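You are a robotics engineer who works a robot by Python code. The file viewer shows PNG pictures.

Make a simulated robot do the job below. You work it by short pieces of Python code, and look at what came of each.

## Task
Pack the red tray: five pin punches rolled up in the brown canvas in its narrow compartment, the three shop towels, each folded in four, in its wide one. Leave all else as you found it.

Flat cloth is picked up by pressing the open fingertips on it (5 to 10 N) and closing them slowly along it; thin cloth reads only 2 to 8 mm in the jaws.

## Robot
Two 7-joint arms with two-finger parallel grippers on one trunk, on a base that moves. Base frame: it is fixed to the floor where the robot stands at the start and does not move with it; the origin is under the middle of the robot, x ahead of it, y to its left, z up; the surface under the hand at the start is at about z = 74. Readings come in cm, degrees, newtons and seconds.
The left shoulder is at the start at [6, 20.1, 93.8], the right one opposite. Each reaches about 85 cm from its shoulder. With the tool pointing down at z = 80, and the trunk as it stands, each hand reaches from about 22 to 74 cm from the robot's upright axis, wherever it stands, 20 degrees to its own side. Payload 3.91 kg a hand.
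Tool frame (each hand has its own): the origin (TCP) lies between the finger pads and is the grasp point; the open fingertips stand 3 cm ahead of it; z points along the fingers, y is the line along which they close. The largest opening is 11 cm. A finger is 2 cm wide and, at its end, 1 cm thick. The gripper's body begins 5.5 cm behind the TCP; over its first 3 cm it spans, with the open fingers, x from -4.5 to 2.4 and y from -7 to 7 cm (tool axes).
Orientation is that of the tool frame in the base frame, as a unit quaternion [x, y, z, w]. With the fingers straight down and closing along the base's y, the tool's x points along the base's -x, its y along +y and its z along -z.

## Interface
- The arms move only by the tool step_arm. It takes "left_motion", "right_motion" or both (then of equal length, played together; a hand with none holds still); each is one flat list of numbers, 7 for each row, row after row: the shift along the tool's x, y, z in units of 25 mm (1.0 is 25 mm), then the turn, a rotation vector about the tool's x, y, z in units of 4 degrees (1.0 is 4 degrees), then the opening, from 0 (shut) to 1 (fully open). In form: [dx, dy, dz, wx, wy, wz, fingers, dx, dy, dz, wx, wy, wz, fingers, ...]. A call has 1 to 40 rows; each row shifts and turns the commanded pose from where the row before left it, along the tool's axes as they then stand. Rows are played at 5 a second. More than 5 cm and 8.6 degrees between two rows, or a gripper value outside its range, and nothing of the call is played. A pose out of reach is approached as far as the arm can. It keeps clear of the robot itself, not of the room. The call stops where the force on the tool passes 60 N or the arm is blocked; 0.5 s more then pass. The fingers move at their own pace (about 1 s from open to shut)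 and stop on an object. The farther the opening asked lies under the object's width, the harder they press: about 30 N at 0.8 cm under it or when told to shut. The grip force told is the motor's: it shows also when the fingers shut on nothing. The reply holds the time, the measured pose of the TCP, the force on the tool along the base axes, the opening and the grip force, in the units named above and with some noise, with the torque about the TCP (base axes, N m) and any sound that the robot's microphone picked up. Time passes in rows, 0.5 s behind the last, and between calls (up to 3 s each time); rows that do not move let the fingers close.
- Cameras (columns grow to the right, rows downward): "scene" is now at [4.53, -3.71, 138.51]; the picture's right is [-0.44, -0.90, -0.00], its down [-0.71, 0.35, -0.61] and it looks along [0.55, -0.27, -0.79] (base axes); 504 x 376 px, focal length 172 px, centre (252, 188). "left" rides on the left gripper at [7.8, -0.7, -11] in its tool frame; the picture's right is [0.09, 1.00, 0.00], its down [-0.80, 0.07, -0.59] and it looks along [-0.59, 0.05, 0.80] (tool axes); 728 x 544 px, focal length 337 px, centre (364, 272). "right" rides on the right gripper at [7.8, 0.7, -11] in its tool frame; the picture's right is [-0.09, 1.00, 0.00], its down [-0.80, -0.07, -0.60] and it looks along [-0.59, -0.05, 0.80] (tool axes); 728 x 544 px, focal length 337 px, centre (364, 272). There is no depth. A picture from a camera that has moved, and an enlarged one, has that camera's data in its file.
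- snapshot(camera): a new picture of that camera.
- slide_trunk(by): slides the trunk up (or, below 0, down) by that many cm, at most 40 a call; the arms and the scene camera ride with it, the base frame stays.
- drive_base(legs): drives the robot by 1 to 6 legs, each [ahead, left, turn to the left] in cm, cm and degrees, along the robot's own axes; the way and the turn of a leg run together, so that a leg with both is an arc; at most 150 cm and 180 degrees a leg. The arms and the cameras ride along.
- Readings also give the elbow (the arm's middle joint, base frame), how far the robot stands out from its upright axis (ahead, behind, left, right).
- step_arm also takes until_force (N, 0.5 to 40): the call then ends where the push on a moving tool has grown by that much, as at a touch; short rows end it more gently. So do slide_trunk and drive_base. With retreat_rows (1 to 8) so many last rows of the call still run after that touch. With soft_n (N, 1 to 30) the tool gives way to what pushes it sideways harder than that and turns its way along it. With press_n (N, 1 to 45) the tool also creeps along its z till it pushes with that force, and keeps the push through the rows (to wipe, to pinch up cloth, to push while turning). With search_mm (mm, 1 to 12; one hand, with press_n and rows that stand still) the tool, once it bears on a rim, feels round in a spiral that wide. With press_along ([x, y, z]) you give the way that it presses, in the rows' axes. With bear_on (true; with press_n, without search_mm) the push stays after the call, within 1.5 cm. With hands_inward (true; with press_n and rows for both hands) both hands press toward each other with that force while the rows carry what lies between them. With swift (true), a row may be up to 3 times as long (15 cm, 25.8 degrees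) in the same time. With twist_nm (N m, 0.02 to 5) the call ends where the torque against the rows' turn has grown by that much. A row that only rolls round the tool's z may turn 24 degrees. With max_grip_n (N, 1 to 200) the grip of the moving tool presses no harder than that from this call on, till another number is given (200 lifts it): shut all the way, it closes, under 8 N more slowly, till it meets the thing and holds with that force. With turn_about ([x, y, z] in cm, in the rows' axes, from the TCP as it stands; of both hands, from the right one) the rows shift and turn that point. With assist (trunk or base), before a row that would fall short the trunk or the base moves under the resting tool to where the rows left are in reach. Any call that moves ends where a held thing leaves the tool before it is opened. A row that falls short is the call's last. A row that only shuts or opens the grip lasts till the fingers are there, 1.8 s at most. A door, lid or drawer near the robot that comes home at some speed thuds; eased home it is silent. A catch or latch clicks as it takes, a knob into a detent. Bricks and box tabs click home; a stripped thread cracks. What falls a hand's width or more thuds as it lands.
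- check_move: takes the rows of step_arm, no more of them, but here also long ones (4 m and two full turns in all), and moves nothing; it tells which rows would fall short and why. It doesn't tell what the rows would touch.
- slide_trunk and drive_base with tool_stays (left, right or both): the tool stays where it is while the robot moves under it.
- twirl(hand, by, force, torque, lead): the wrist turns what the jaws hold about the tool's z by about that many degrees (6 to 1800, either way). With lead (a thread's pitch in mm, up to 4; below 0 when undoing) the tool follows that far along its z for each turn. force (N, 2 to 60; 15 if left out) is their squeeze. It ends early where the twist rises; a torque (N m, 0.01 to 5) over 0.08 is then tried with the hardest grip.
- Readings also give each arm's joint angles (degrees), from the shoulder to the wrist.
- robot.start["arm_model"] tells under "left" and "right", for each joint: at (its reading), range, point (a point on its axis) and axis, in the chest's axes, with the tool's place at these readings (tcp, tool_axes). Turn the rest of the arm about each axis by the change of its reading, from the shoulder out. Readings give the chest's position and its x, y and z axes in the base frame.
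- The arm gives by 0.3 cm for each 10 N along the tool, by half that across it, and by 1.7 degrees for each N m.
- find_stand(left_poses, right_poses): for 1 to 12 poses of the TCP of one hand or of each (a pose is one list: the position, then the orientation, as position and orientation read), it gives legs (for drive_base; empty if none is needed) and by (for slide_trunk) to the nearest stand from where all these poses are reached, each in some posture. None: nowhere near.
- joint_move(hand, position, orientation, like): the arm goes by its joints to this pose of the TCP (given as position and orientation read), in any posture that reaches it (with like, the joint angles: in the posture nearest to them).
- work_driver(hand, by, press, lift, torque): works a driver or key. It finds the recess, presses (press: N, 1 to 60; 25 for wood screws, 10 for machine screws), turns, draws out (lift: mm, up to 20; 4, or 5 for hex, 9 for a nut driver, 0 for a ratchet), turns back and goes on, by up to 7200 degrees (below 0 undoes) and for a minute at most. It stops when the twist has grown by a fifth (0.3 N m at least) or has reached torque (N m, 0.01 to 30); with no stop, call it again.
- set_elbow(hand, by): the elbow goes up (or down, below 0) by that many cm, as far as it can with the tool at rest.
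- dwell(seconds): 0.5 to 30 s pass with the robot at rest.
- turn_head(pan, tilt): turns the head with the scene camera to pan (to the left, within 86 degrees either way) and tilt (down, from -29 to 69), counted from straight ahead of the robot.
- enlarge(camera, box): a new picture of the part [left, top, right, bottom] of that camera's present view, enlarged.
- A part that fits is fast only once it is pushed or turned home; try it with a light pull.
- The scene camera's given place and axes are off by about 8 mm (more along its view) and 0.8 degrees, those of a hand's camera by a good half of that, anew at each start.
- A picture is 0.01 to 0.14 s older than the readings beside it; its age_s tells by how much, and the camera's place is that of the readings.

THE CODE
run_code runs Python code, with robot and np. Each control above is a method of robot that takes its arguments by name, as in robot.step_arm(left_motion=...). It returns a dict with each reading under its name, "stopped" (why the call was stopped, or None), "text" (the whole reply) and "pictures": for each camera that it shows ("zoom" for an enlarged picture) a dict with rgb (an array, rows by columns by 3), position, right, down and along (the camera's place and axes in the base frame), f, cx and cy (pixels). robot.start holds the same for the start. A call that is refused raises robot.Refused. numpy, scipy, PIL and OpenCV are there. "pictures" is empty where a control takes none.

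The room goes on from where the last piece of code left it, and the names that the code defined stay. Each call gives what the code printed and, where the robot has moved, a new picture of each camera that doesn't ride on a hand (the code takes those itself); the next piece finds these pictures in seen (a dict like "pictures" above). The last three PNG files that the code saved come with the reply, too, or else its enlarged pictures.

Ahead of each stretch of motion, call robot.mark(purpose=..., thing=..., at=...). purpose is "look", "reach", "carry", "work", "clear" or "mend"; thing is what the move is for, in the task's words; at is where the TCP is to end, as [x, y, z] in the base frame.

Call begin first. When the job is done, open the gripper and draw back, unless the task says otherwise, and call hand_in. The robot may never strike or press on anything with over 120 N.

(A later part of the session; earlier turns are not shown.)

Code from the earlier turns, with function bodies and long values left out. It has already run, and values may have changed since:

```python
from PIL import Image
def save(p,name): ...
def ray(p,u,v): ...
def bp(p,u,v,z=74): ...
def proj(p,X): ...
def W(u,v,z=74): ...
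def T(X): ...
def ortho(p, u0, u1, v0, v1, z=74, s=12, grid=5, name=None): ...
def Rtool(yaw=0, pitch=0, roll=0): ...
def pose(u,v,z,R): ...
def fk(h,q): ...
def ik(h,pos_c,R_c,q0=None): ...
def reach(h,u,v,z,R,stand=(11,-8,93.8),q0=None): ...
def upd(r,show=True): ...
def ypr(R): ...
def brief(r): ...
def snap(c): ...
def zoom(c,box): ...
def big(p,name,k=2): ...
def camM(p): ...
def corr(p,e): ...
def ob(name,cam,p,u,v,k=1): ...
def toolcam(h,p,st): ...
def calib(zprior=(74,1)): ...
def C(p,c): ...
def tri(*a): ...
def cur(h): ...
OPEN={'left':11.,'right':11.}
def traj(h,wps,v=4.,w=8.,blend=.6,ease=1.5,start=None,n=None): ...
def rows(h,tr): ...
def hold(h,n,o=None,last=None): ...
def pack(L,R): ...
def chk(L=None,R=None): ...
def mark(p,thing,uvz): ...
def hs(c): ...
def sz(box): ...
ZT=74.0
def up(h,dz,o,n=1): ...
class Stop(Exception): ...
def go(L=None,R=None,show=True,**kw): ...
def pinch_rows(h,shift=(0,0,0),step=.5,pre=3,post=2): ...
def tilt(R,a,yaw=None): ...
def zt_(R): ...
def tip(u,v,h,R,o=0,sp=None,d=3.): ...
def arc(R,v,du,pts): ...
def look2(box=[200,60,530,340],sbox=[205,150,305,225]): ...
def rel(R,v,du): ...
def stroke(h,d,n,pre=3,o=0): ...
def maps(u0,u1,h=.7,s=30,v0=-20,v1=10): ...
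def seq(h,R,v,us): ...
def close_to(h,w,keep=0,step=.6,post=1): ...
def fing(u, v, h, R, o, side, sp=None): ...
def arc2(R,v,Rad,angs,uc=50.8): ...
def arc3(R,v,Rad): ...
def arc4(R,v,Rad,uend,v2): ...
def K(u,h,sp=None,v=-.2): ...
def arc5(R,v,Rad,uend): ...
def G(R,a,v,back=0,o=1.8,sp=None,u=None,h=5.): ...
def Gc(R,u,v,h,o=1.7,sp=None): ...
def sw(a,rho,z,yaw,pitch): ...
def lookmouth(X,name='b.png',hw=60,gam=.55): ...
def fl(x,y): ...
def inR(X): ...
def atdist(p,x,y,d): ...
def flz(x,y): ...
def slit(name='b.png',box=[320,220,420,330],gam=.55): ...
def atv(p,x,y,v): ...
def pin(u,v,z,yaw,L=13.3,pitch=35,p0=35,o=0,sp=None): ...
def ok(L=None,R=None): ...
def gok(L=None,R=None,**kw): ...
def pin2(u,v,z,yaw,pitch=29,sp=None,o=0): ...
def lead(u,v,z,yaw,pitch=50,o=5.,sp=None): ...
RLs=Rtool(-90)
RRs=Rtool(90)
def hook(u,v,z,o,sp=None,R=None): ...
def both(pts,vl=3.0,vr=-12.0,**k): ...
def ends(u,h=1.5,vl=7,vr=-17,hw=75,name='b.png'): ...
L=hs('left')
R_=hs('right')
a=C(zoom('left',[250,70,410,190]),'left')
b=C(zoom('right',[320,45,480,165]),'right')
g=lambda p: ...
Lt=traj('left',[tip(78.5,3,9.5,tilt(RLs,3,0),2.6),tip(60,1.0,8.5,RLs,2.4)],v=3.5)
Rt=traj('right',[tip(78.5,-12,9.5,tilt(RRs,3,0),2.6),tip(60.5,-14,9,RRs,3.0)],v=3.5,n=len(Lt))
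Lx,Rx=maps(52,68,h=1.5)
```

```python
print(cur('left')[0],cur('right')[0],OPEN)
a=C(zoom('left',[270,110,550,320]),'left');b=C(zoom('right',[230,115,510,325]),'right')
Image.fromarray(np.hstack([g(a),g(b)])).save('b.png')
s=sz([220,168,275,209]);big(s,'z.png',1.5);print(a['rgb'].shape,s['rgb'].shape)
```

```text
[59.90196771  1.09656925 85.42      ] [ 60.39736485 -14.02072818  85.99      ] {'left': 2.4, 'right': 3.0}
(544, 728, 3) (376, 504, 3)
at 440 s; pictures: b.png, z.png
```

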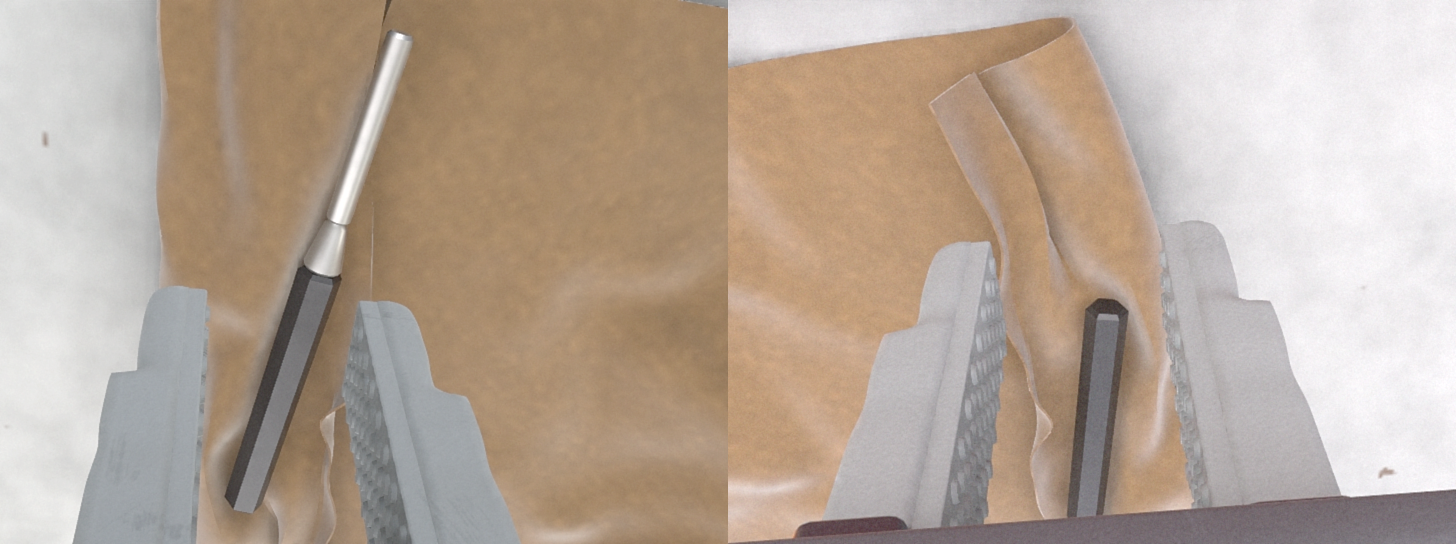

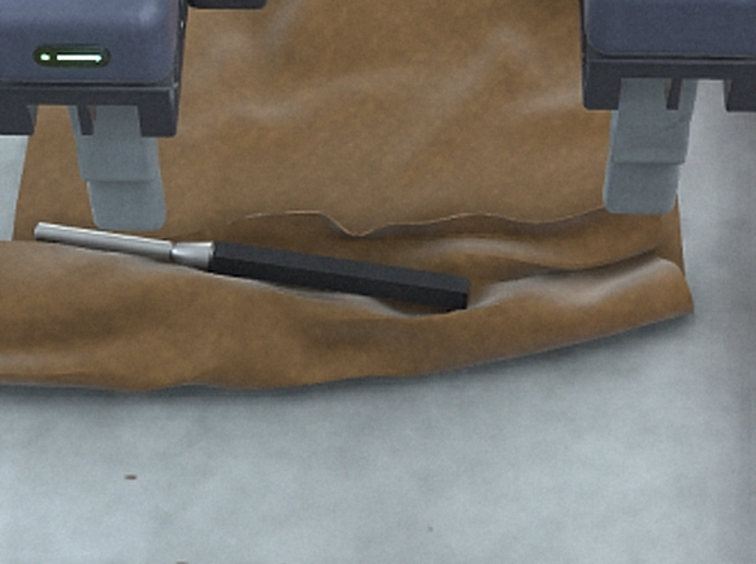

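```python
k=1/1.5
print('butt L-R',tri((a,243,503),(b,1106-728,310)),'L-S',tri((a,243,503),(s,467*k,294*k)),'R-S',tri((b,1106-728,310),(s,467*k,294*k)))
print('neck',tri((a,320,270),(s,212*k,257*k)),'tip',tri((a,399,38),(s,36*k,231*k)))
print('flap notch',tri((a,330,412),(b,1045-728,415)),tri((a,330,412),(s,355*k,235*k)))
for h in (1,1.5,2,2.5): print(h,T(bp(a,320,270,ZT+h)).round(2),T(bp(a,243,503,ZT+h)).round(2),T(bp(b,378,310,ZT+h)).round(2),T(bp(a,399,38,ZT+h)).round(2))
```

```text
butt L-R (array([60.14, -9.04, 75.93]), np.float64(0.11)) L-S (array([60.16, -9.03, 75.8 ]), np.float64(0.13)) R-S (array([60.03, -8.97, 75.79]), np.float64(0.0))
neck (array([61.52, -0.72, 75.84]), np.float64(0.14)) tip (array([62.53,  5.1 , 75.81]), np.float64(0.17))
flap notch (array([62.36, -5.41, 75.79]), np.float64(0.16)) (array([62.45, -5.33, 75.8 ]), np.float64(0.09))
1 [61.75 -1.26 75.  ] [60.32 -9.87 75.  ] [60.04 -8.5  75.  ] [62.8   4.79 75.  ]
1.5 [61.67 -1.01 75.5 ] [60.28 -9.42 75.5 ] [60.03 -8.8  75.5 ] [62.7   4.89 75.5 ]
2 [61.6  -0.76 76.  ] [60.24 -8.98 76.  ] [60.03 -9.09 76.  ] [62.6  5.  76. ]
2.5 [61.53 -0.51 76.5 ] [60.2  -8.53 76.5 ] [60.02 -9.39 76.5 ] [62.51  5.11 76.5 ]
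at 440 s; pictures: none, as the robot has not moved
```

```python
mark('mend','pin punch',(61.2,-2.7,78.5))
Rg=Rtool(-100)
Lt=traj('left',[tip(61.2,-2.7,4.2,Rg,1.9),tip(61.2,-2.7,2.6,Rg,1.9,1.5)],v=3)
Rt=traj('right',[tip(62,-16.5,9,RRs,3.0)],n=len(Lt))
r=gok(Lt,Rt)
r=go(traj('left',[tip(61.2,-2.7,1.45,Rg,1.9)],v=.4,ease=0),until_force=3)
a=C(zoom('left',[270,110,550,320]),'left');big(sz([220,168,275,209]),'z.png',1.5);Image.fromarray(g(a)).save('b.png')
```

```text
t=441.9 stop=None
 left: uvz=[61.15 -2.73 79.62] z=[-0.01  0.   -1.  ] y=[ 0.99 -0.17 -0.01] F=[0.2 0.1 0.9] w=1.8 g=0.1 q=[-33, 49, -19, 87, -5, 52, -77]
 right: uvz=[ 61.98 -16.54  86.06] z=[-0.  0. -1.] y=[-1.  0.  0.] F=[ 0.5  0.2 -0.7] w=2.88 g=0.1 q=[-18, 40, 1, 85, -22, 64, -60] 
  ["left joints allow a turn about the tool's z of: [120.0, -290.0]", "right joints allow a turn about the tool's z of: [150.0, -130.0]"] chest z 93.82
t=443.2 stop=stopped in row 3 (left hand): the force on the tool changed by as much as was asked; the commanded pose now lies on the row's line, as far along as the tool got
 left: uvz=[61.24 -2.78 78.99] z=[-0. -0. -1.] y=[ 0.99 -0.17 -0.  ] F=[0.5 0.2 1.7] w=1.8 g=0.1 q=[-33, 50, -19, 87, -6, 52, -77]
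 right: uvz=[ 61.97 -16.52  86.06] z=[-0.  0. -1.] y=[-1.  0.  0.] F=[ 0.4  0.2 -0.9] w=2.88 g=0.2 q=[-18, 40, 1, 85, -22, 64, -60] 
  ["left joints allow a turn about the tool's z of: [120.0, -290.0]", "stopped in row 3 (left hand): the force on the tool changed by as much as was asked; the commanded pose now lies on the row's line, as far along as the tool got"] chest z 93.82
at 443 s; pictures: scene, z.png, b.png
```

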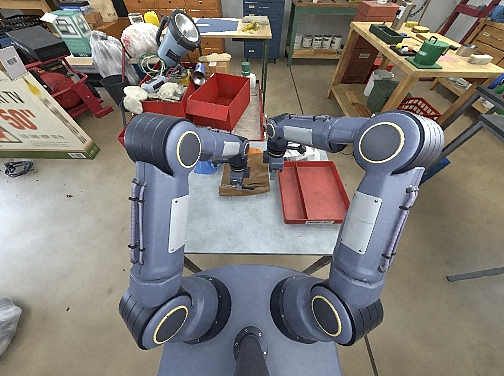

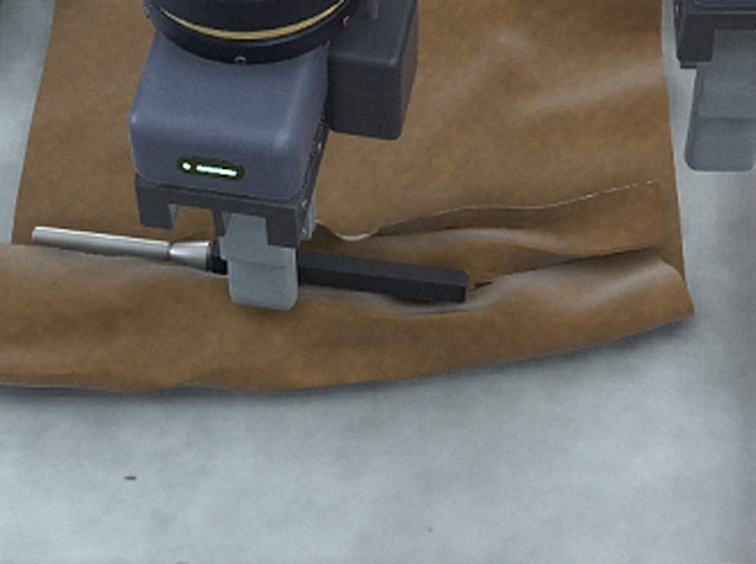

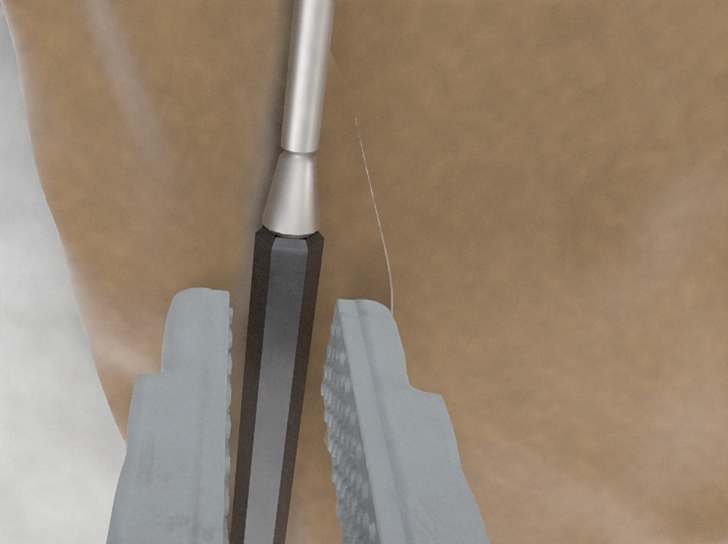

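```python
r=go(traj('left',[tip(61.25,-2.75,1.45,Rg,1.9)],v=.2,ease=0),until_force=7)
a=C(zoom('left',[270,110,550,320]),'left');big(sz([220,168,275,209]),'z.png',1.5);Image.fromarray(g(a)).save('b.png')
```

```text
t=444.5 stop=stopped in row 3 (left hand): the force on the tool changed by as much as was asked; the commanded pose now lies on the row's line, as far along as the tool got
 left: uvz=[61.24 -2.71 78.93] z=[-0.  0. -1.] y=[ 0.99 -0.17 -0.  ] F=[-0.2  0.1  2.7] w=1.8 g=0.4 q=[-33, 50, -19, 87, -6, 51, -77]
 right: uvz=[ 61.97 -16.52  86.07] z=[-0.  0. -1.] y=[-1.  0.  0.] F=[ 0.1 -0.1 -0.7] w=2.88 g=0.1 q=[-18, 40, 1, 85, -22, 64, -60] 
  ["left joints allow a turn about the tool's z of: [120.0, -290.0]", "stopped in row 3 (left hand): the force on the tool changed by as much as was asked; the commanded pose now lies on the row's line, as far along as the tool got"] chest z 93.82
at 445 s; pictures: scene, z.png, b.png
```

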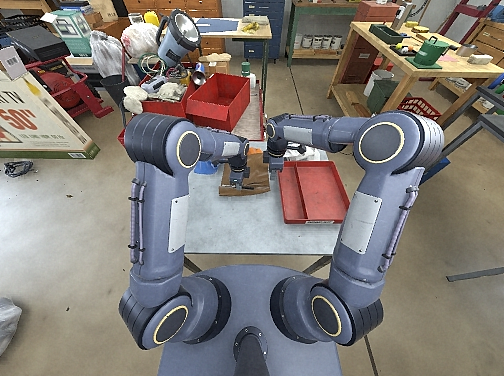

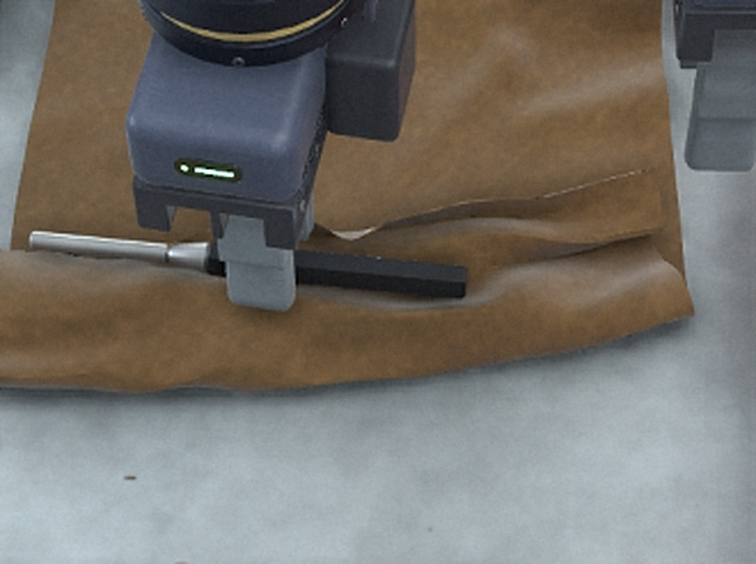

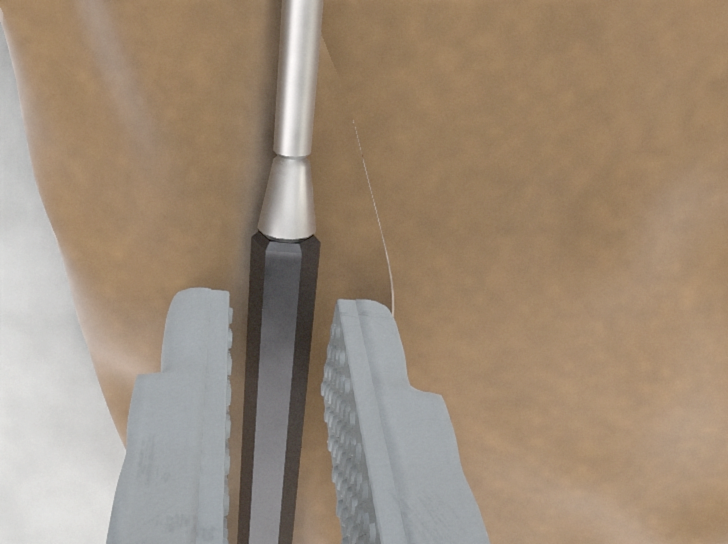

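```python
Rg2=tilt(Rg,-25,-10)
print(zt_(Rg2))
w1=fing(61.16-0.71,-2.62,2.05,Rg2,1.55,-1)
r=gok(traj('left',[w1],w=6),until_force=8)
a=C(zoom('left',[270,110,550,320]),'left')
r=go(close_to('left',0,step=.5,post=2),max_grip_n=25)
a2=C(zoom('left',[270,110,550,320]),'left')
Image.fromarray(np.hstack([g(a),g(a2)])).save('b.png');big(sz([220,168,275,209]),'z.png',1.5)
```

```text
[-0.41619774  0.07338689 -0.90630779]
t=446.4 stop=None
 left: uvz=[62.4  -2.99 78.41] z=[-0.41  0.08 -0.91] y=[ 0.89 -0.16 -0.42] F=[0.8 0.1 0.3] w=1.64 g=0.0 q=[-25, 65, -15, 59, -2, 87, -81]
 right: uvz=[ 61.96 -16.53  86.07] z=[-0.  0. -1.] y=[-1.  0.  0.] F=[ 0.  -0.1 -0.7] w=2.88 g=0.0 q=[-18, 40, 1, 85, -22, 64, -60] 
  ["left joints allow a turn about the tool's z of: [110.0, -280.0]"] chest z 93.82
t=448.0 stop=None
 left: uvz=[62.39 -3.   78.42] z=[-0.41  0.07 -0.91] y=[ 0.89 -0.16 -0.42] F=[0.7 0.5 2.6] w=1.0 g=22.7 q=[-25, 65, -15, 59, -2, 87, -81]
 right: uvz=[ 61.97 -16.52  86.06] z=[-0.  0. -1.] y=[-1.  0.  0.] F=[ 0.2 -0.1 -0.7] w=2.88 g=0.0 q=[-18, 40, 1, 85, -22, 64, -60] 
  ["left joints allow a turn about the tool's z of: [110.0, -280.0]"] chest z 93.83
at 448 s; pictures: scene, b.png, z.png
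```

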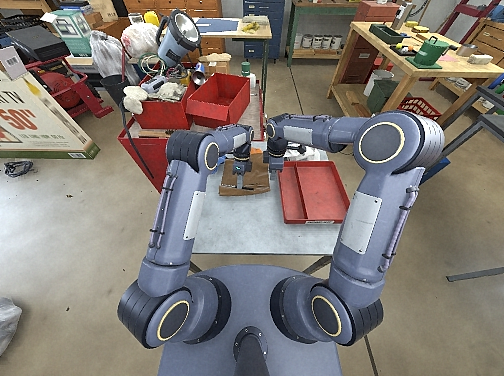

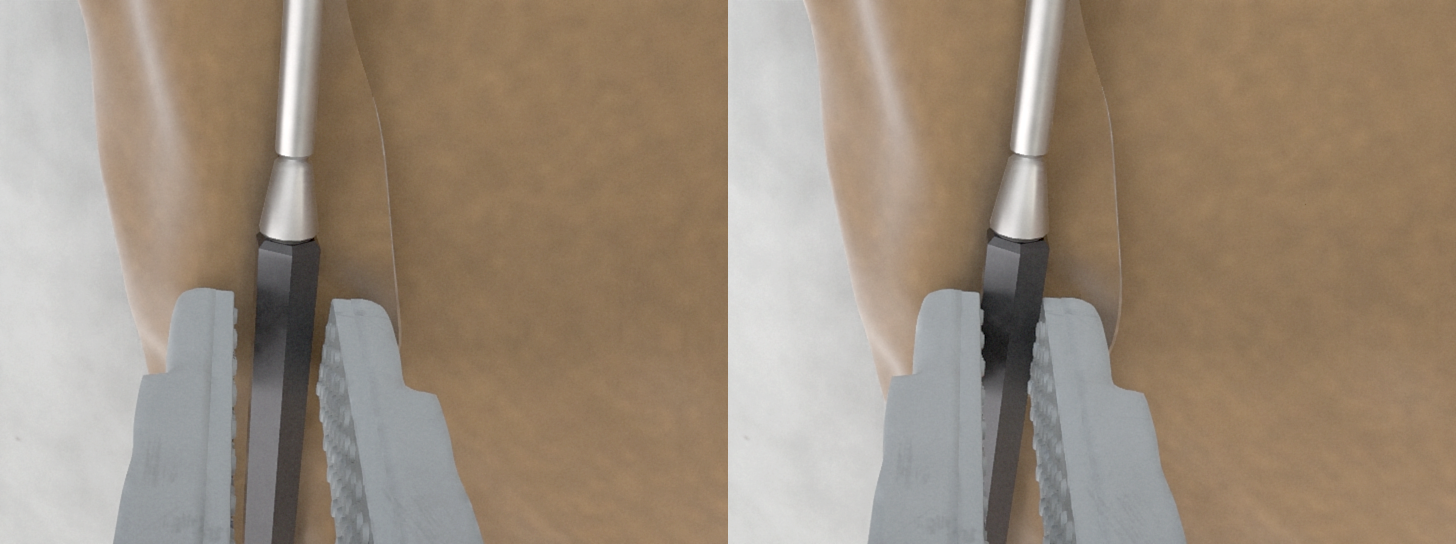

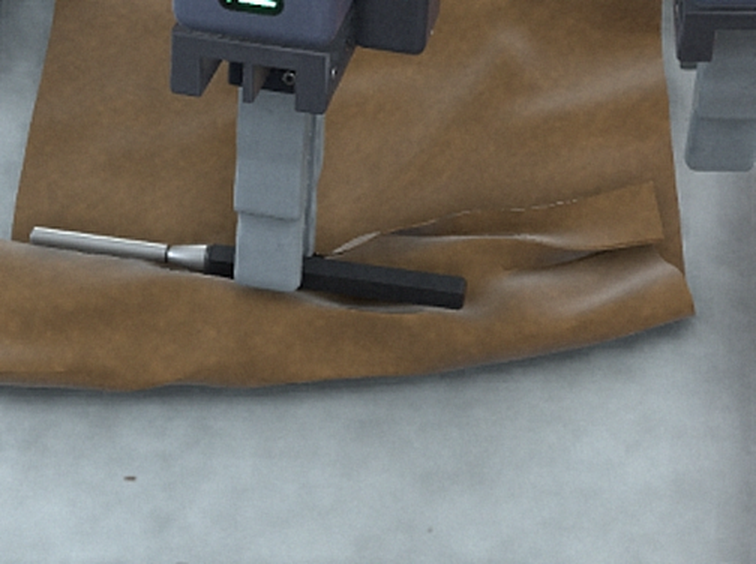

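```python
mark('mend','pin punch',(67,-4.5,77.5))
r=gok(traj('left',[tip(61.3,-2.7,4.0,Rg2,0,1.2),tip(66.5,-3.0,4.5,tilt(RLs,-8,0),0)],v=2,w=5))
Lx=hs('left');Rx=hs('right')
Image.fromarray(np.hstack([g(Lx),g(Rx)])).save('b.png');s=sz([215,165,280,214]);big(s,'z.png',1.5)
```

```text
t=450.1 stop=None
 left: uvz=[66.9  -2.93 81.43] z=[-0.14  0.   -0.99] y=[ 0.99 -0.   -0.14] F=[ 0.2  0.4 -0.9] w=1.0 g=23.2 q=[-27, 59, -18, 63, -2, 73, -72]
 right: uvz=[ 61.97 -16.52  86.06] z=[-0.  0. -1.] y=[-1.  0.  0.] F=[ 0.1 -0.2 -0.7] w=2.88 g=0.1 q=[-18, 40, 1, 85, -22, 64, -60] 
  ["left joints allow a turn about the tool's z of: [110.0, -270.0]"] chest z 93.82
at 450 s; pictures: scene, b.png, z.png
```

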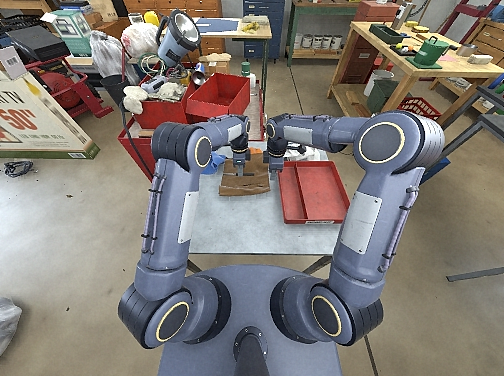

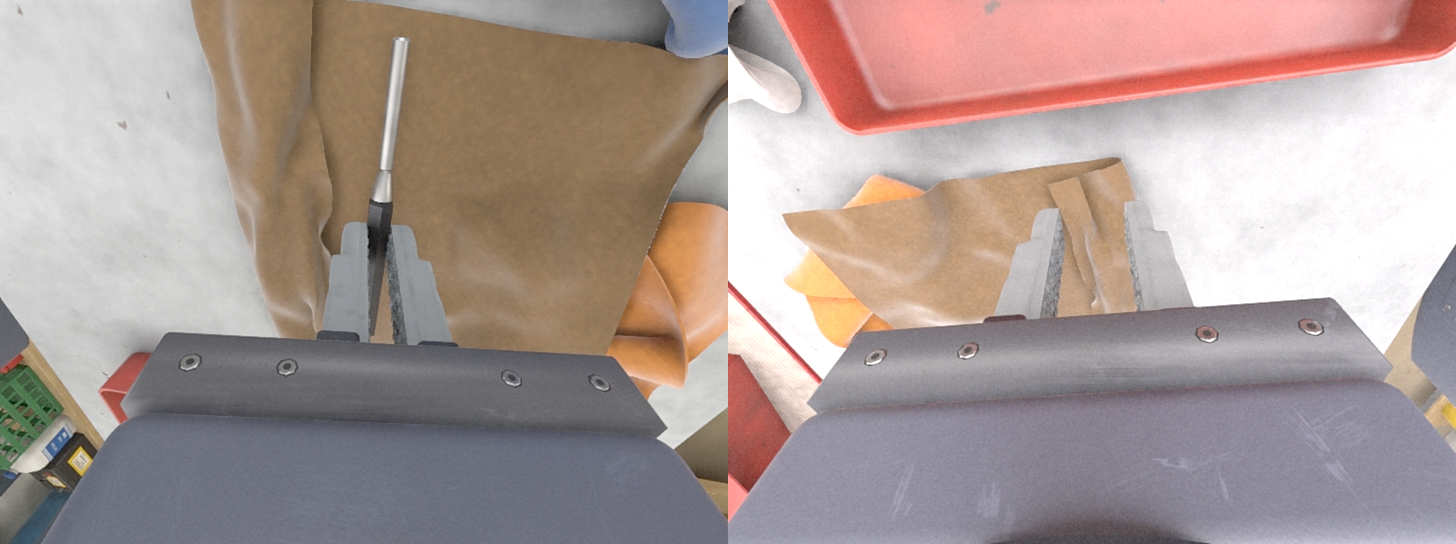

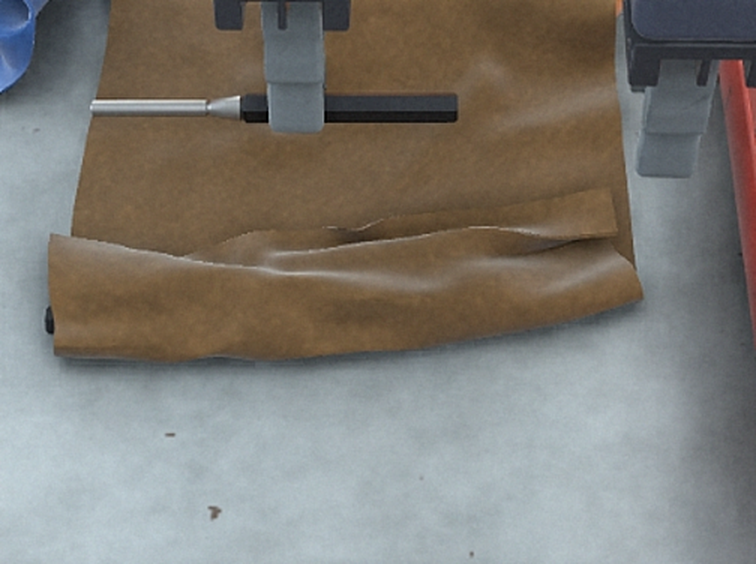

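```python
a=C(zoom('left',[150,60,450,285]),'left');b=C(zoom('right',[260,140,460,290+20]),'right')
Image.fromarray(g(a)).save('a.png');Image.fromarray(g(b)).resize((int(b['rgb'].shape[1]*1.5),int(b['rgb'].shape[0]*1.5))).save('b.png')
print(a['rgb'].shape,b['rgb'].shape)
```

```text
(544, 728, 3) (544, 728, 3)
at 450 s; pictures: a.png, b.png
```

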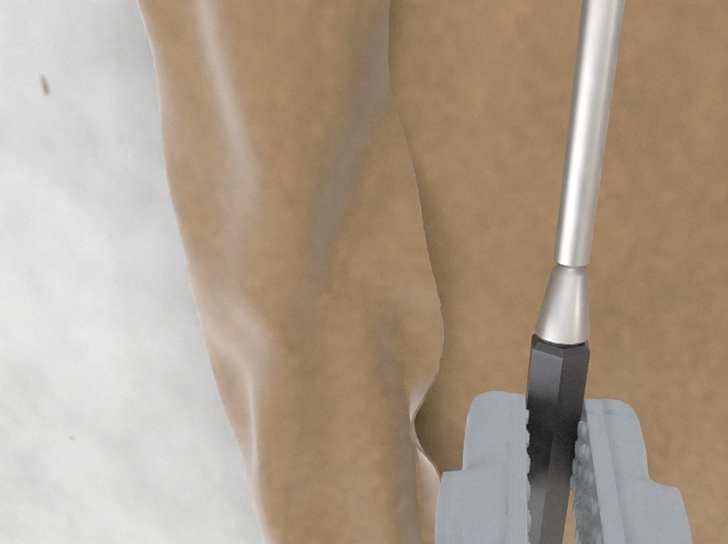

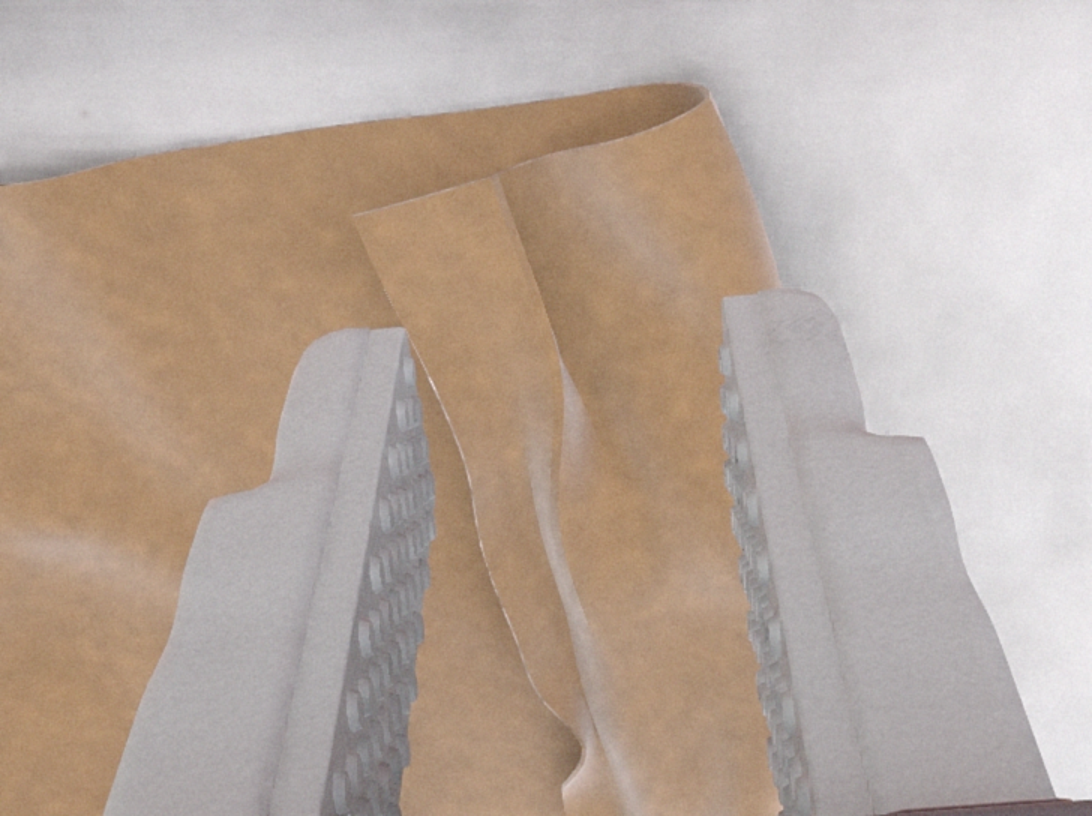

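```python
def seg_d(q,P):
    P=np.array(P,float);A=P[:-1];B=P[1:];t=np.clip(((q-A)*(B-A)).sum(1)/((B-A)**2).sum(1),0,1);return np.linalg.norm(A+t[:,None]*(B-A)-q,axis=1).min()
def match(p,pts,p2,poly,hr=(0,4)):
    for x,y in pts:
        hs_=np.arange(hr[0],hr[1],.02);d=[seg_d(proj(p2,bp(p,x,y,ZT+h)),poly) for h in hs_];i=int(np.argmin(d));print((x,y),T(bp(p,x,y,ZT+hs_[i])).round(2),round(d[i],1))
S=np.array([(50,234),(120,247),(183,256),(215,243),(255,231),(320,227),(355,229),(395,217),(470,208),(540,198),(610,189)])/1.5
match(a,[(390,20),(397,110),(420,200),(440,310),(440,360),(413,420)],s,S)
match(b,np.array([(355,214),(432,380),(470,480),(490,575),(535,690),(582,745)])/1.5,s,S)
print('pleat');match(b,np.array([(497,178),(555,345)])/1.5,s,np.array([(615,236),(560,239),(520,232),(480,227)])/1.5)
```

```text
(390, 20) [62.32  3.46 74.52] 0.1
(397, 110) [62.34  1.78 74.08] 0.1
(420, 200) [6.293e+01 7.000e-02 7.440e+01] 0.1
(440, 310) [63.46 -2.4  74.44] 0.1
(440, 360) [63.52 -3.66 74.52] 0.1
(413, 420) [62.99 -5.12 75.12] 0.1
(np.float64(236.66666666666666), np.float64(142.66666666666666)) [ 65.04 -15.39  75.18] 0.2
(np.float64(288.0), np.float64(253.33333333333334)) [ 64.28 -12.9   75.64] 0.1
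(np.float64(313.3333333333333), np.float64(320.0)) [ 63.96 -11.11  75.64] 0.0
(np.float64(326.6666666666667), np.float64(383.3333333333333)) [63.93 -8.96 75.16] 0.0
(np.float64(356.6666666666667), np.float64(460.0)) [63.46 -6.46 75.18] 0.0
(np.float64(388.0), np.float64(496.6666666666667)) [62.73 -5.54 75.68] 0.0
pleat
(np.float64(331.3333333333333), np.float64(118.66666666666667)) [ 63.   -15.54  74.74] 0.6
(np.float64(370.0), np.float64(230.0)) [ 62.41 -13.15  75.38] 0.0
at 450 s; pictures: none, as the robot has not moved
```

```python
mark('mend','brown canvas',(63.3,-7.6,77.5))
Rt=traj('right',[tip(63.3,-9,5,RRs,2.6),tip(63.3,-7.7,2.8,RRs,2.4,2),tip(63.3,-7.7,0.5,RRs,2.4,1)],v=3)
Lt=traj('left',[tip(64,9,6,RLs,0)],v=3.5)
r=gok(Lt,Rt)
b=C(zoom('right',[220,130,520,355]),'right');s=sz([215,165,280,214]);big(s,'z.png',1.5);Image.fromarray(g(b)).save('b.png')
```

```text
t=452.2 stop=None
 left: uvz=[63.96  8.97 83.  ] z=[ 0.  0. -1.] y=[1. 0. 0.] F=[ 0.9  0.3 -0.1] w=1.0 g=22.7 q=[-22, 42, -22, 84, -6, 58, -81]
 right: uvz=[63.3  -7.62 78.19] z=[-0.01  0.   -1.  ] y=[-1.   -0.01  0.01] F=[-1.6 -0.8 15.5] w=2.32 g=1.3 q=[-23, 56, 1, 77, -23, 58, -52] 
  ["left joints allow a turn about the tool's z of: [110.0, -300.0]", "right joints allow a turn about the tool's z of: [270.0, -140.0]"] chest z 93.83
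at 452 s; pictures: scene, z.png, b.png
```

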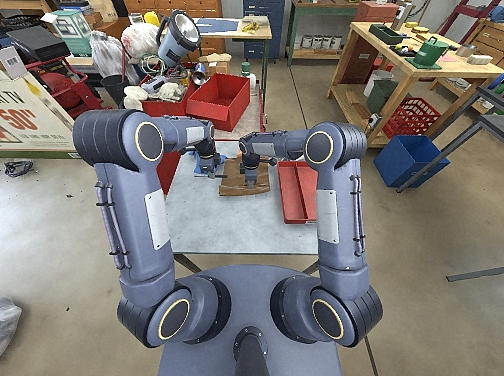

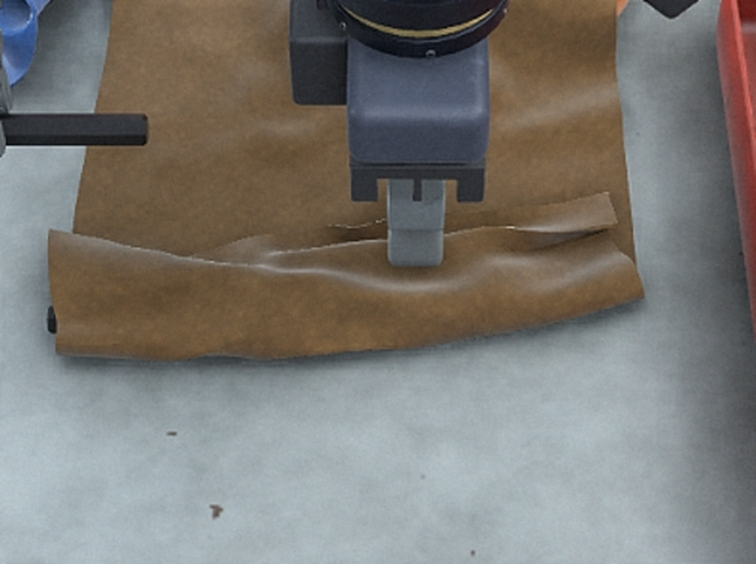

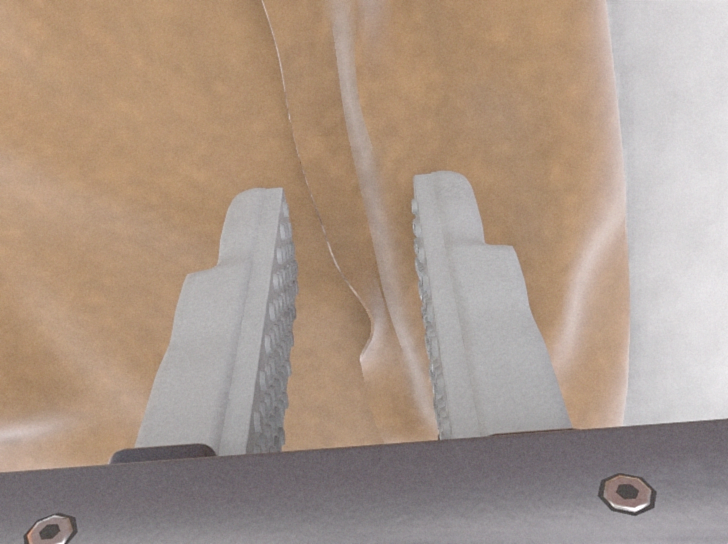

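```python
P=lambda u,h,o:tip(u,-7.7,h,RRs,o)
Rt=[P(63.35,1.25,2.4),P(63.5,1.22,2.1),P(63.6,1.1,1.8),P(63.6,.9,1.4),P(63.55,.8,1.0),P(63.5,.8,.5),P(63.5,.8,0),P(63.5,.8,0),P(63.5,.8,0)]
r=gok(None,Rt,max_grip_n=200)
b=C(zoom('right',[220,130,520,355]),'right')
if r['right_opening']<0.6 if 'right_opening' in r else True:
    r=gok(None,traj('right',[tip(62.3,-7.7,3.5,RRs,0),tip(60.3,-7.7,4.6,tilt(RRs,5,0),0)],v=1.5))
b2=hs('right');s=sz([215,165,280,214]);big(s,'z.png',1.5);Image.fromarray(np.hstack([g(b),g(b2)])).save('b.png')
```

```text
t=454.1 stop=None
 left: uvz=[64.    8.97 83.02] z=[ 0.  0. -1.] y=[1. 0. 0.] F=[ 0.5  0.  -0.3] w=1.0 g=23.1 q=[-23, 42, -22, 84, -7, 58, -81]
 right: uvz=[63.52 -7.76 77.22] z=[ 0. -0. -1.] y=[-1.  0. -0.] F=[1.1 0.2 3.5] w=0.0 g=22.1 q=[-23, 57, 1, 77, -23, 56, -51] 
  ["right joints allow a turn about the tool's z of: [270.0, -140.0]"] chest z 93.78
t=455.8 stop=None
 left: uvz=[64.    8.97 83.01] z=[ 0.  0. -1.] y=[1. 0. 0.] F=[ 0.4 -0.1 -0.3] w=1.0 g=22.5 q=[-22, 42, -22, 84, -7, 58, -81]
 right: uvz=[60.04 -7.68 81.46] z=[ 0.09  0.01 -1.  ] y=[-1.    0.   -0.09] F=[ 0.3  0.  -0.9] w=0.0 g=22.3 q=[-28, 47, 0, 89, -26, 52, -46] 
  ["right joints allow a turn about the tool's z of: [280.0, -150.0]"] chest z 93.81
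at 456 s; pictures: scene, z.png, b.png
```

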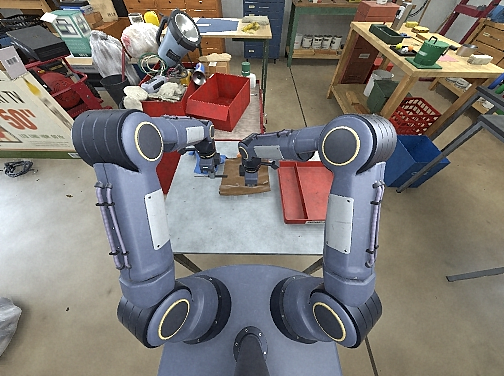

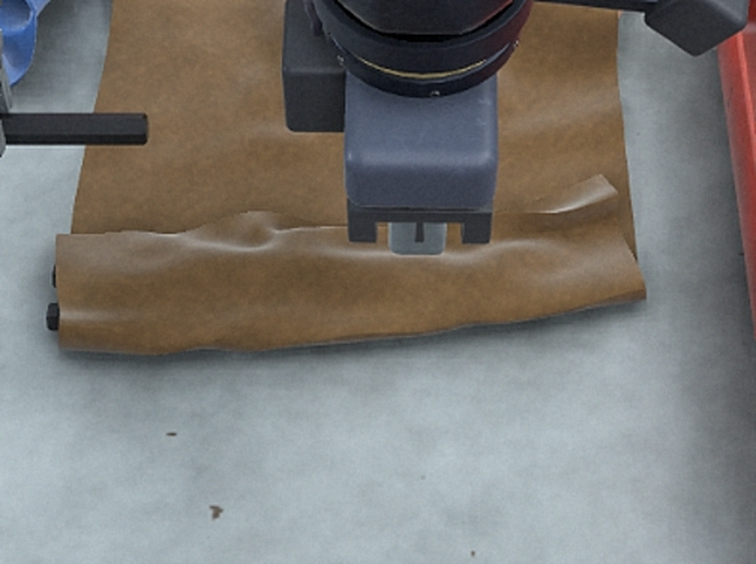

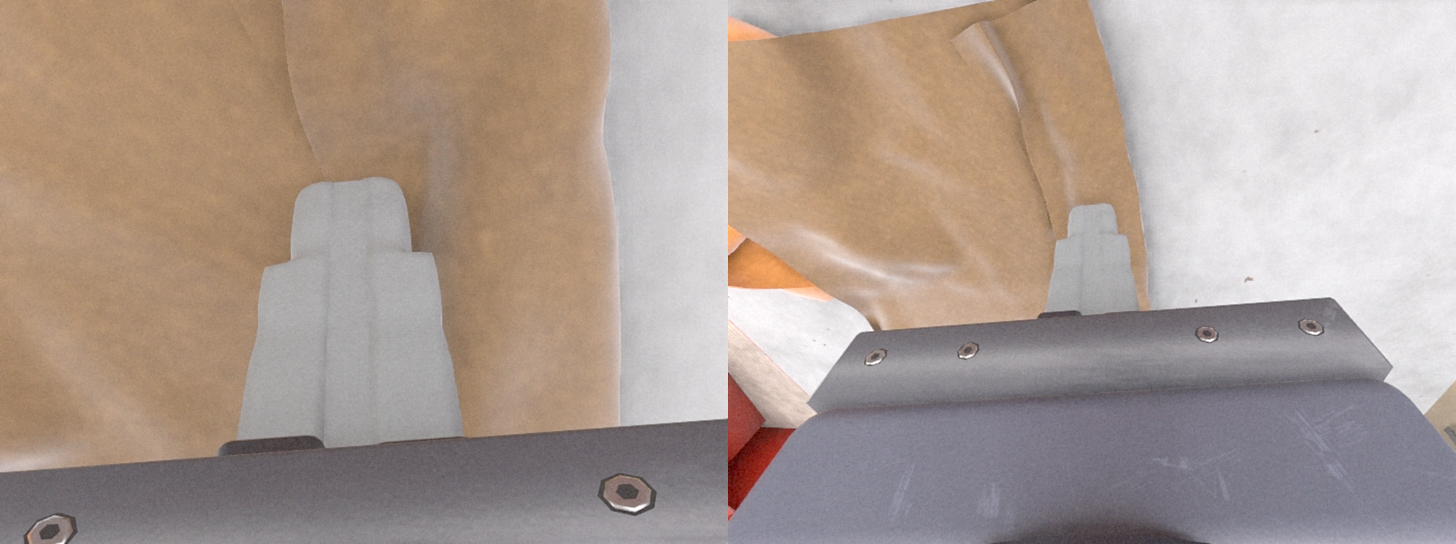

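```python
Lx=hs('left');q=proj(Lx,W(61,3,75));print(q)
a=C(zoom('left',[q[0]-90,q[1]-60,q[0]+90,q[1]+75]),'left');b=C(zoom('right',[180,0,500,240]),'right')
Image.fromarray(np.hstack([g(a),g(b)])).save('b.png');Image.fromarray(g(Lx)).save('a.png')
```

```text
[321.60530915 272.12745578]
at 456 s; pictures: b.png, a.png
```

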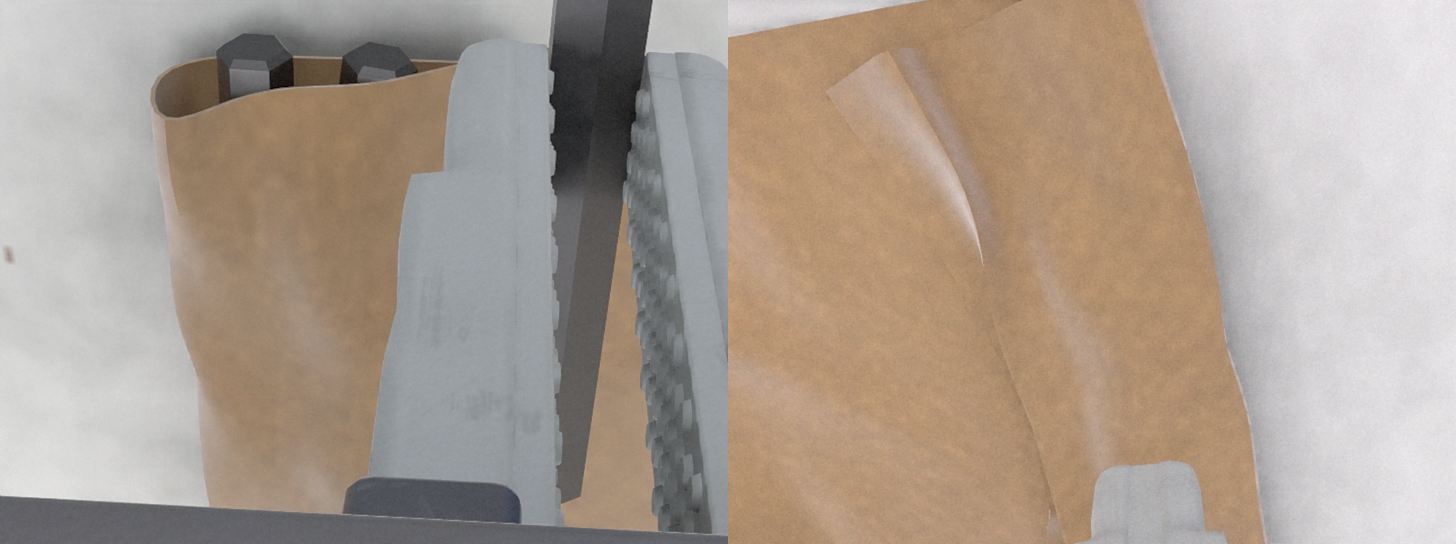

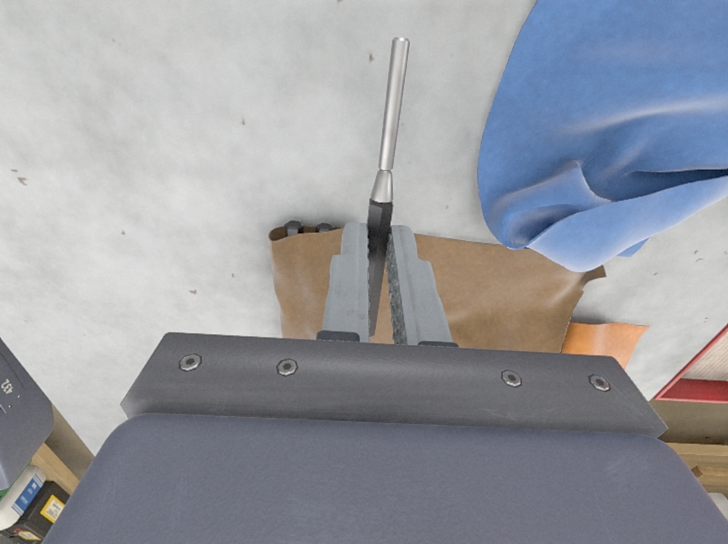

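```python
s=sz([222,172,252,195]);big(s,'z.png',1.5)
s2=sz([250,170,280,193]);big(s2,'s.png',1.5)
b=C(zoom('right',[240,150,440,300]),'right');Image.fromarray(g(b)).save('b.png')
```

```text
at 456 s; pictures: z.png, s.png, b.png
```

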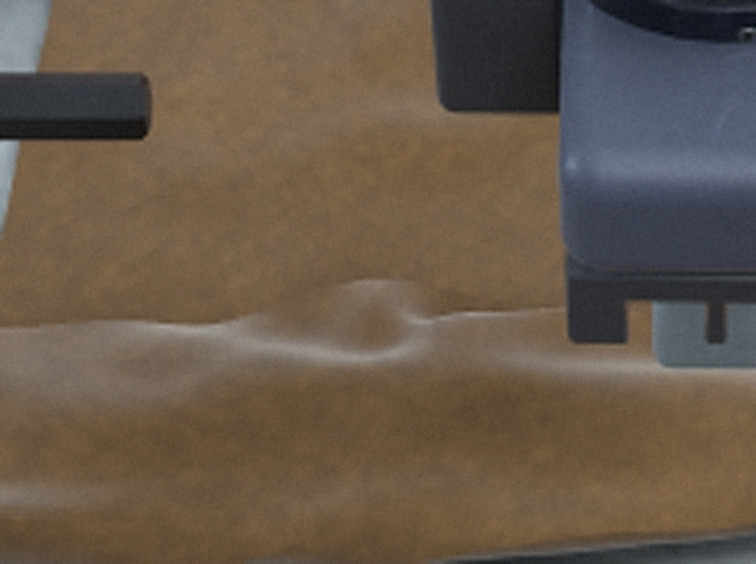

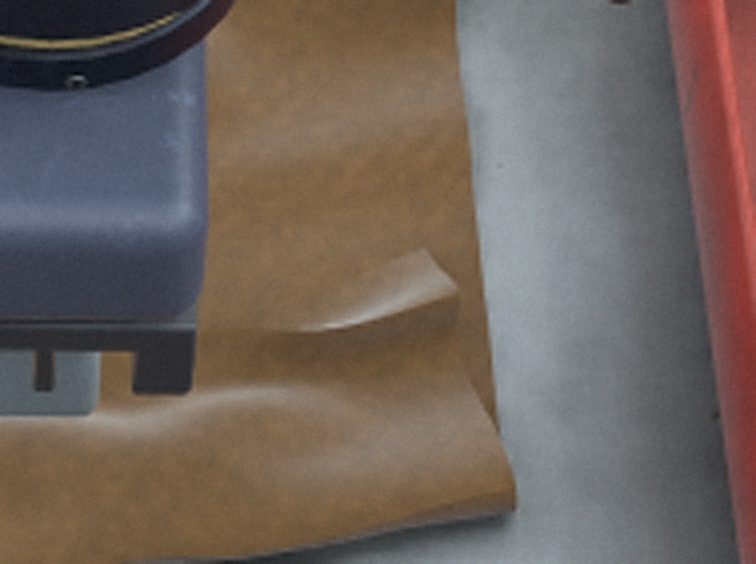

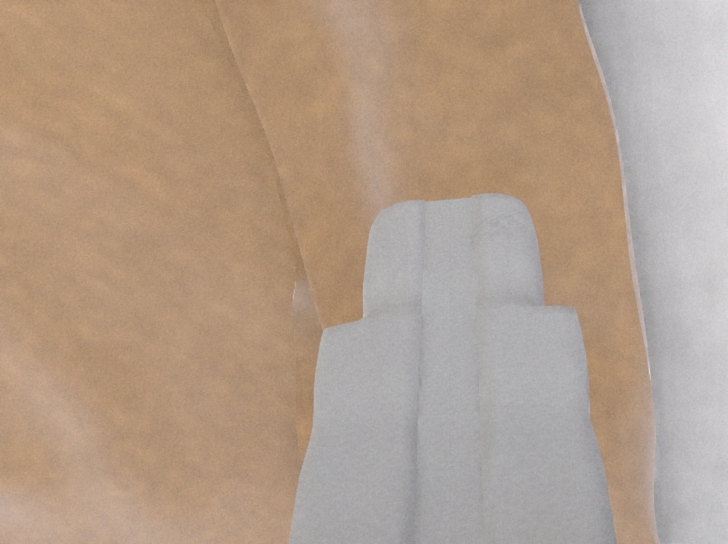

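```python
match(b,[(270,150),(300,250),(315,300),(325,328)],s,np.array([(415,320),(450,313),(560,308),(750,300)])/1.5)
for h in (.3,.8,1.3,1.8): print(h,[T(bp(b,x,y,ZT+h)).round(1)[:2] for x,y in[(215,0),(270,150),(325,328),(295,283)]],[T(bp(s,x/1.5,y/1.5,ZT+h)).round(1)[:2] for x,y in[(0,327),(220,323),(380,280),(430,320),(560,308)]])
b3=C(zoom('right',[180,0,500,240]),'right')
print(tri((b3,827-728,93),(s2,422/1.5,249/1.5)),tri((b3,890-728,52),(s2,458/1.5,287/1.5)),tri((b,295,283),(s,400/1.5,280/1.5)))
```

```text
(270, 150) [63.41 -7.85 75.04] 0.0
(300, 250) [63.22 -6.16 75.16] 0.1
(315, 300) [63.1  -5.26 75.24] 0.1
(325, 328) [63.   -4.77 75.34] 0.0
0.3 [array([ 64., -10.]), array([63.6, -7.5]), array([63.3, -4.1]), array([63.7, -5.1])] [array([63.2,  6.2]), array([63.3,  1.9]), array([64.4, -1.1]), array([63.4, -2.1]), array([63.8, -4.6])]
0.8 [array([ 63.9, -10.1]), array([63.5, -7.7]), array([63.1, -4.4]), array([63.5, -5.4])] [array([62.8,  6.1]), array([63. ,  1.9]), array([64. , -1.1]), array([63.1, -2.1]), array([63.4, -4.6])]
1.3 [array([ 63.7, -10.2]), array([63.3, -8. ]), array([63. , -4.7]), array([63.4, -5.6])] [array([62.5,  5.9]), array([62.6,  1.8]), array([63.6, -1.2]), array([62.7, -2.2]), array([63. , -4.7])]
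1.8 [array([ 63.5, -10.4]), array([63.2, -8.2]), array([62.9, -5.1]), array([63.2, -5.9])] [array([62.1,  5.8]), array([62.2,  1.7]), array([63.3, -1.2]), array([62.3, -2.2]), array([62.6, -4.7])]
(array([ 66.49, -15.1 ,  74.3 ]), np.float64(0.01)) (array([ 64.45, -15.59,  75.74]), np.float64(0.02)) (array([65.63, -2.01, 70.89]), np.float64(1.3))
at 456 s; pictures: 923_zoom.png
```

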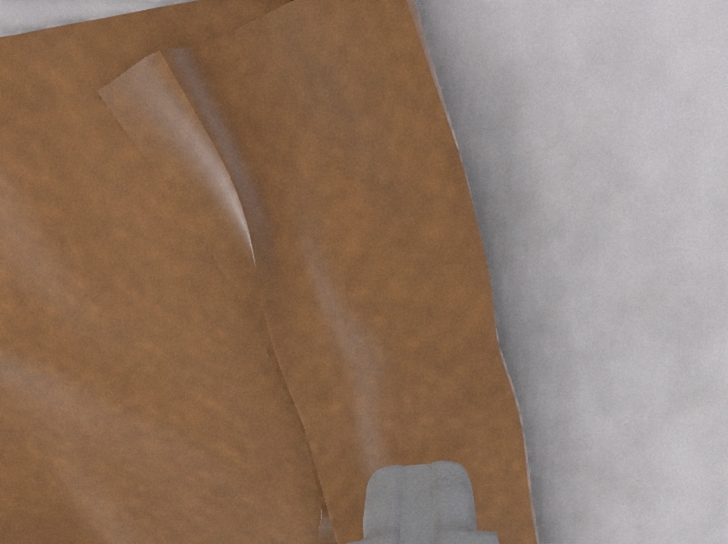

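```python
mark('mend','pin punch',(65.9,-1.4,77.7))
Rt=traj('right',[tip(63.5,-13.8,4.5,RRs,2.4),tip(64.3,-14.3,2.6,RRs,2.4,2),tip(64.3,-14.3,0.4,RRs,2.4,.8)],v=3)
Lt=traj('left',[tip(65.9,-0.4,4,RLs,0),tip(65.9,-1.4,2.2,RLs,0,2),tip(65.9,-1.4,0.72,RLs,0,.6)],v=3,n=len(Rt))
r=gok(Lt,Rt)
b=C(zoom('right',[220,130,520,355]),'right')
r=go(hold('left',7,1.9),close_to('right',0,step=.5,post=2))
b2=C(zoom('right',[220,130,520,355]),'right');a=C(zoom('left',[220,130,520,355]),'left')
Image.fromarray(np.hstack([g(b),g(b2)])).save('b.png');Image.fromarray(g(a)).save('a.png');s=sz([215,165,280,214]);big(s,'z.png',1.5)
```

```text
t=457.7 stop=None
 left: uvz=[65.86 -1.41 77.79] z=[-0. -0. -1.] y=[ 1. -0. -0.] F=[-0.2  0.1 -0.4] w=1.0 g=22.9 q=[-28, 56, -20, 77, -3, 55, -72]
 right: uvz=[ 64.24 -14.35  77.42] z=[ 0. -0. -1.] y=[-1.  0. -0.] F=[ 0.6 -0.2 -0.8] w=2.4 g=0.2 q=[-17, 52, 0, 82, -24, 54, -57] 
  ["left joints allow a turn about the tool's z of: [120.0, -150.0]", "right joints allow a turn about the tool's z of: [280.0, -130.0]"] chest z 93.89
t=460.7 stop=None
 left: uvz=[65.93 -1.46 77.81] z=[-0. -0. -1.] y=[ 1. -0. -0.] F=[0.5 0.1 0.4] w=1.92 g=0.1 q=[-28, 56, -20, 77, -3, 55, -72]
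 right: uvz=[ 64.26 -14.31  77.44] z=[-0. -0. -1.] y=[-1.  0.  0.] F=[ 0.2 -0.1 -1.1] w=0.16 g=29.6 q=[-16, 52, 0, 81, -24, 55, -58] 
  ["left joints allow a turn about the tool's z of: [120.0, -150.0]", "right joints allow a turn about the tool's z of: [280.0, -130.0]"] chest z 93.89
at 461 s; pictures: scene, b.png, a.png, z.png
```

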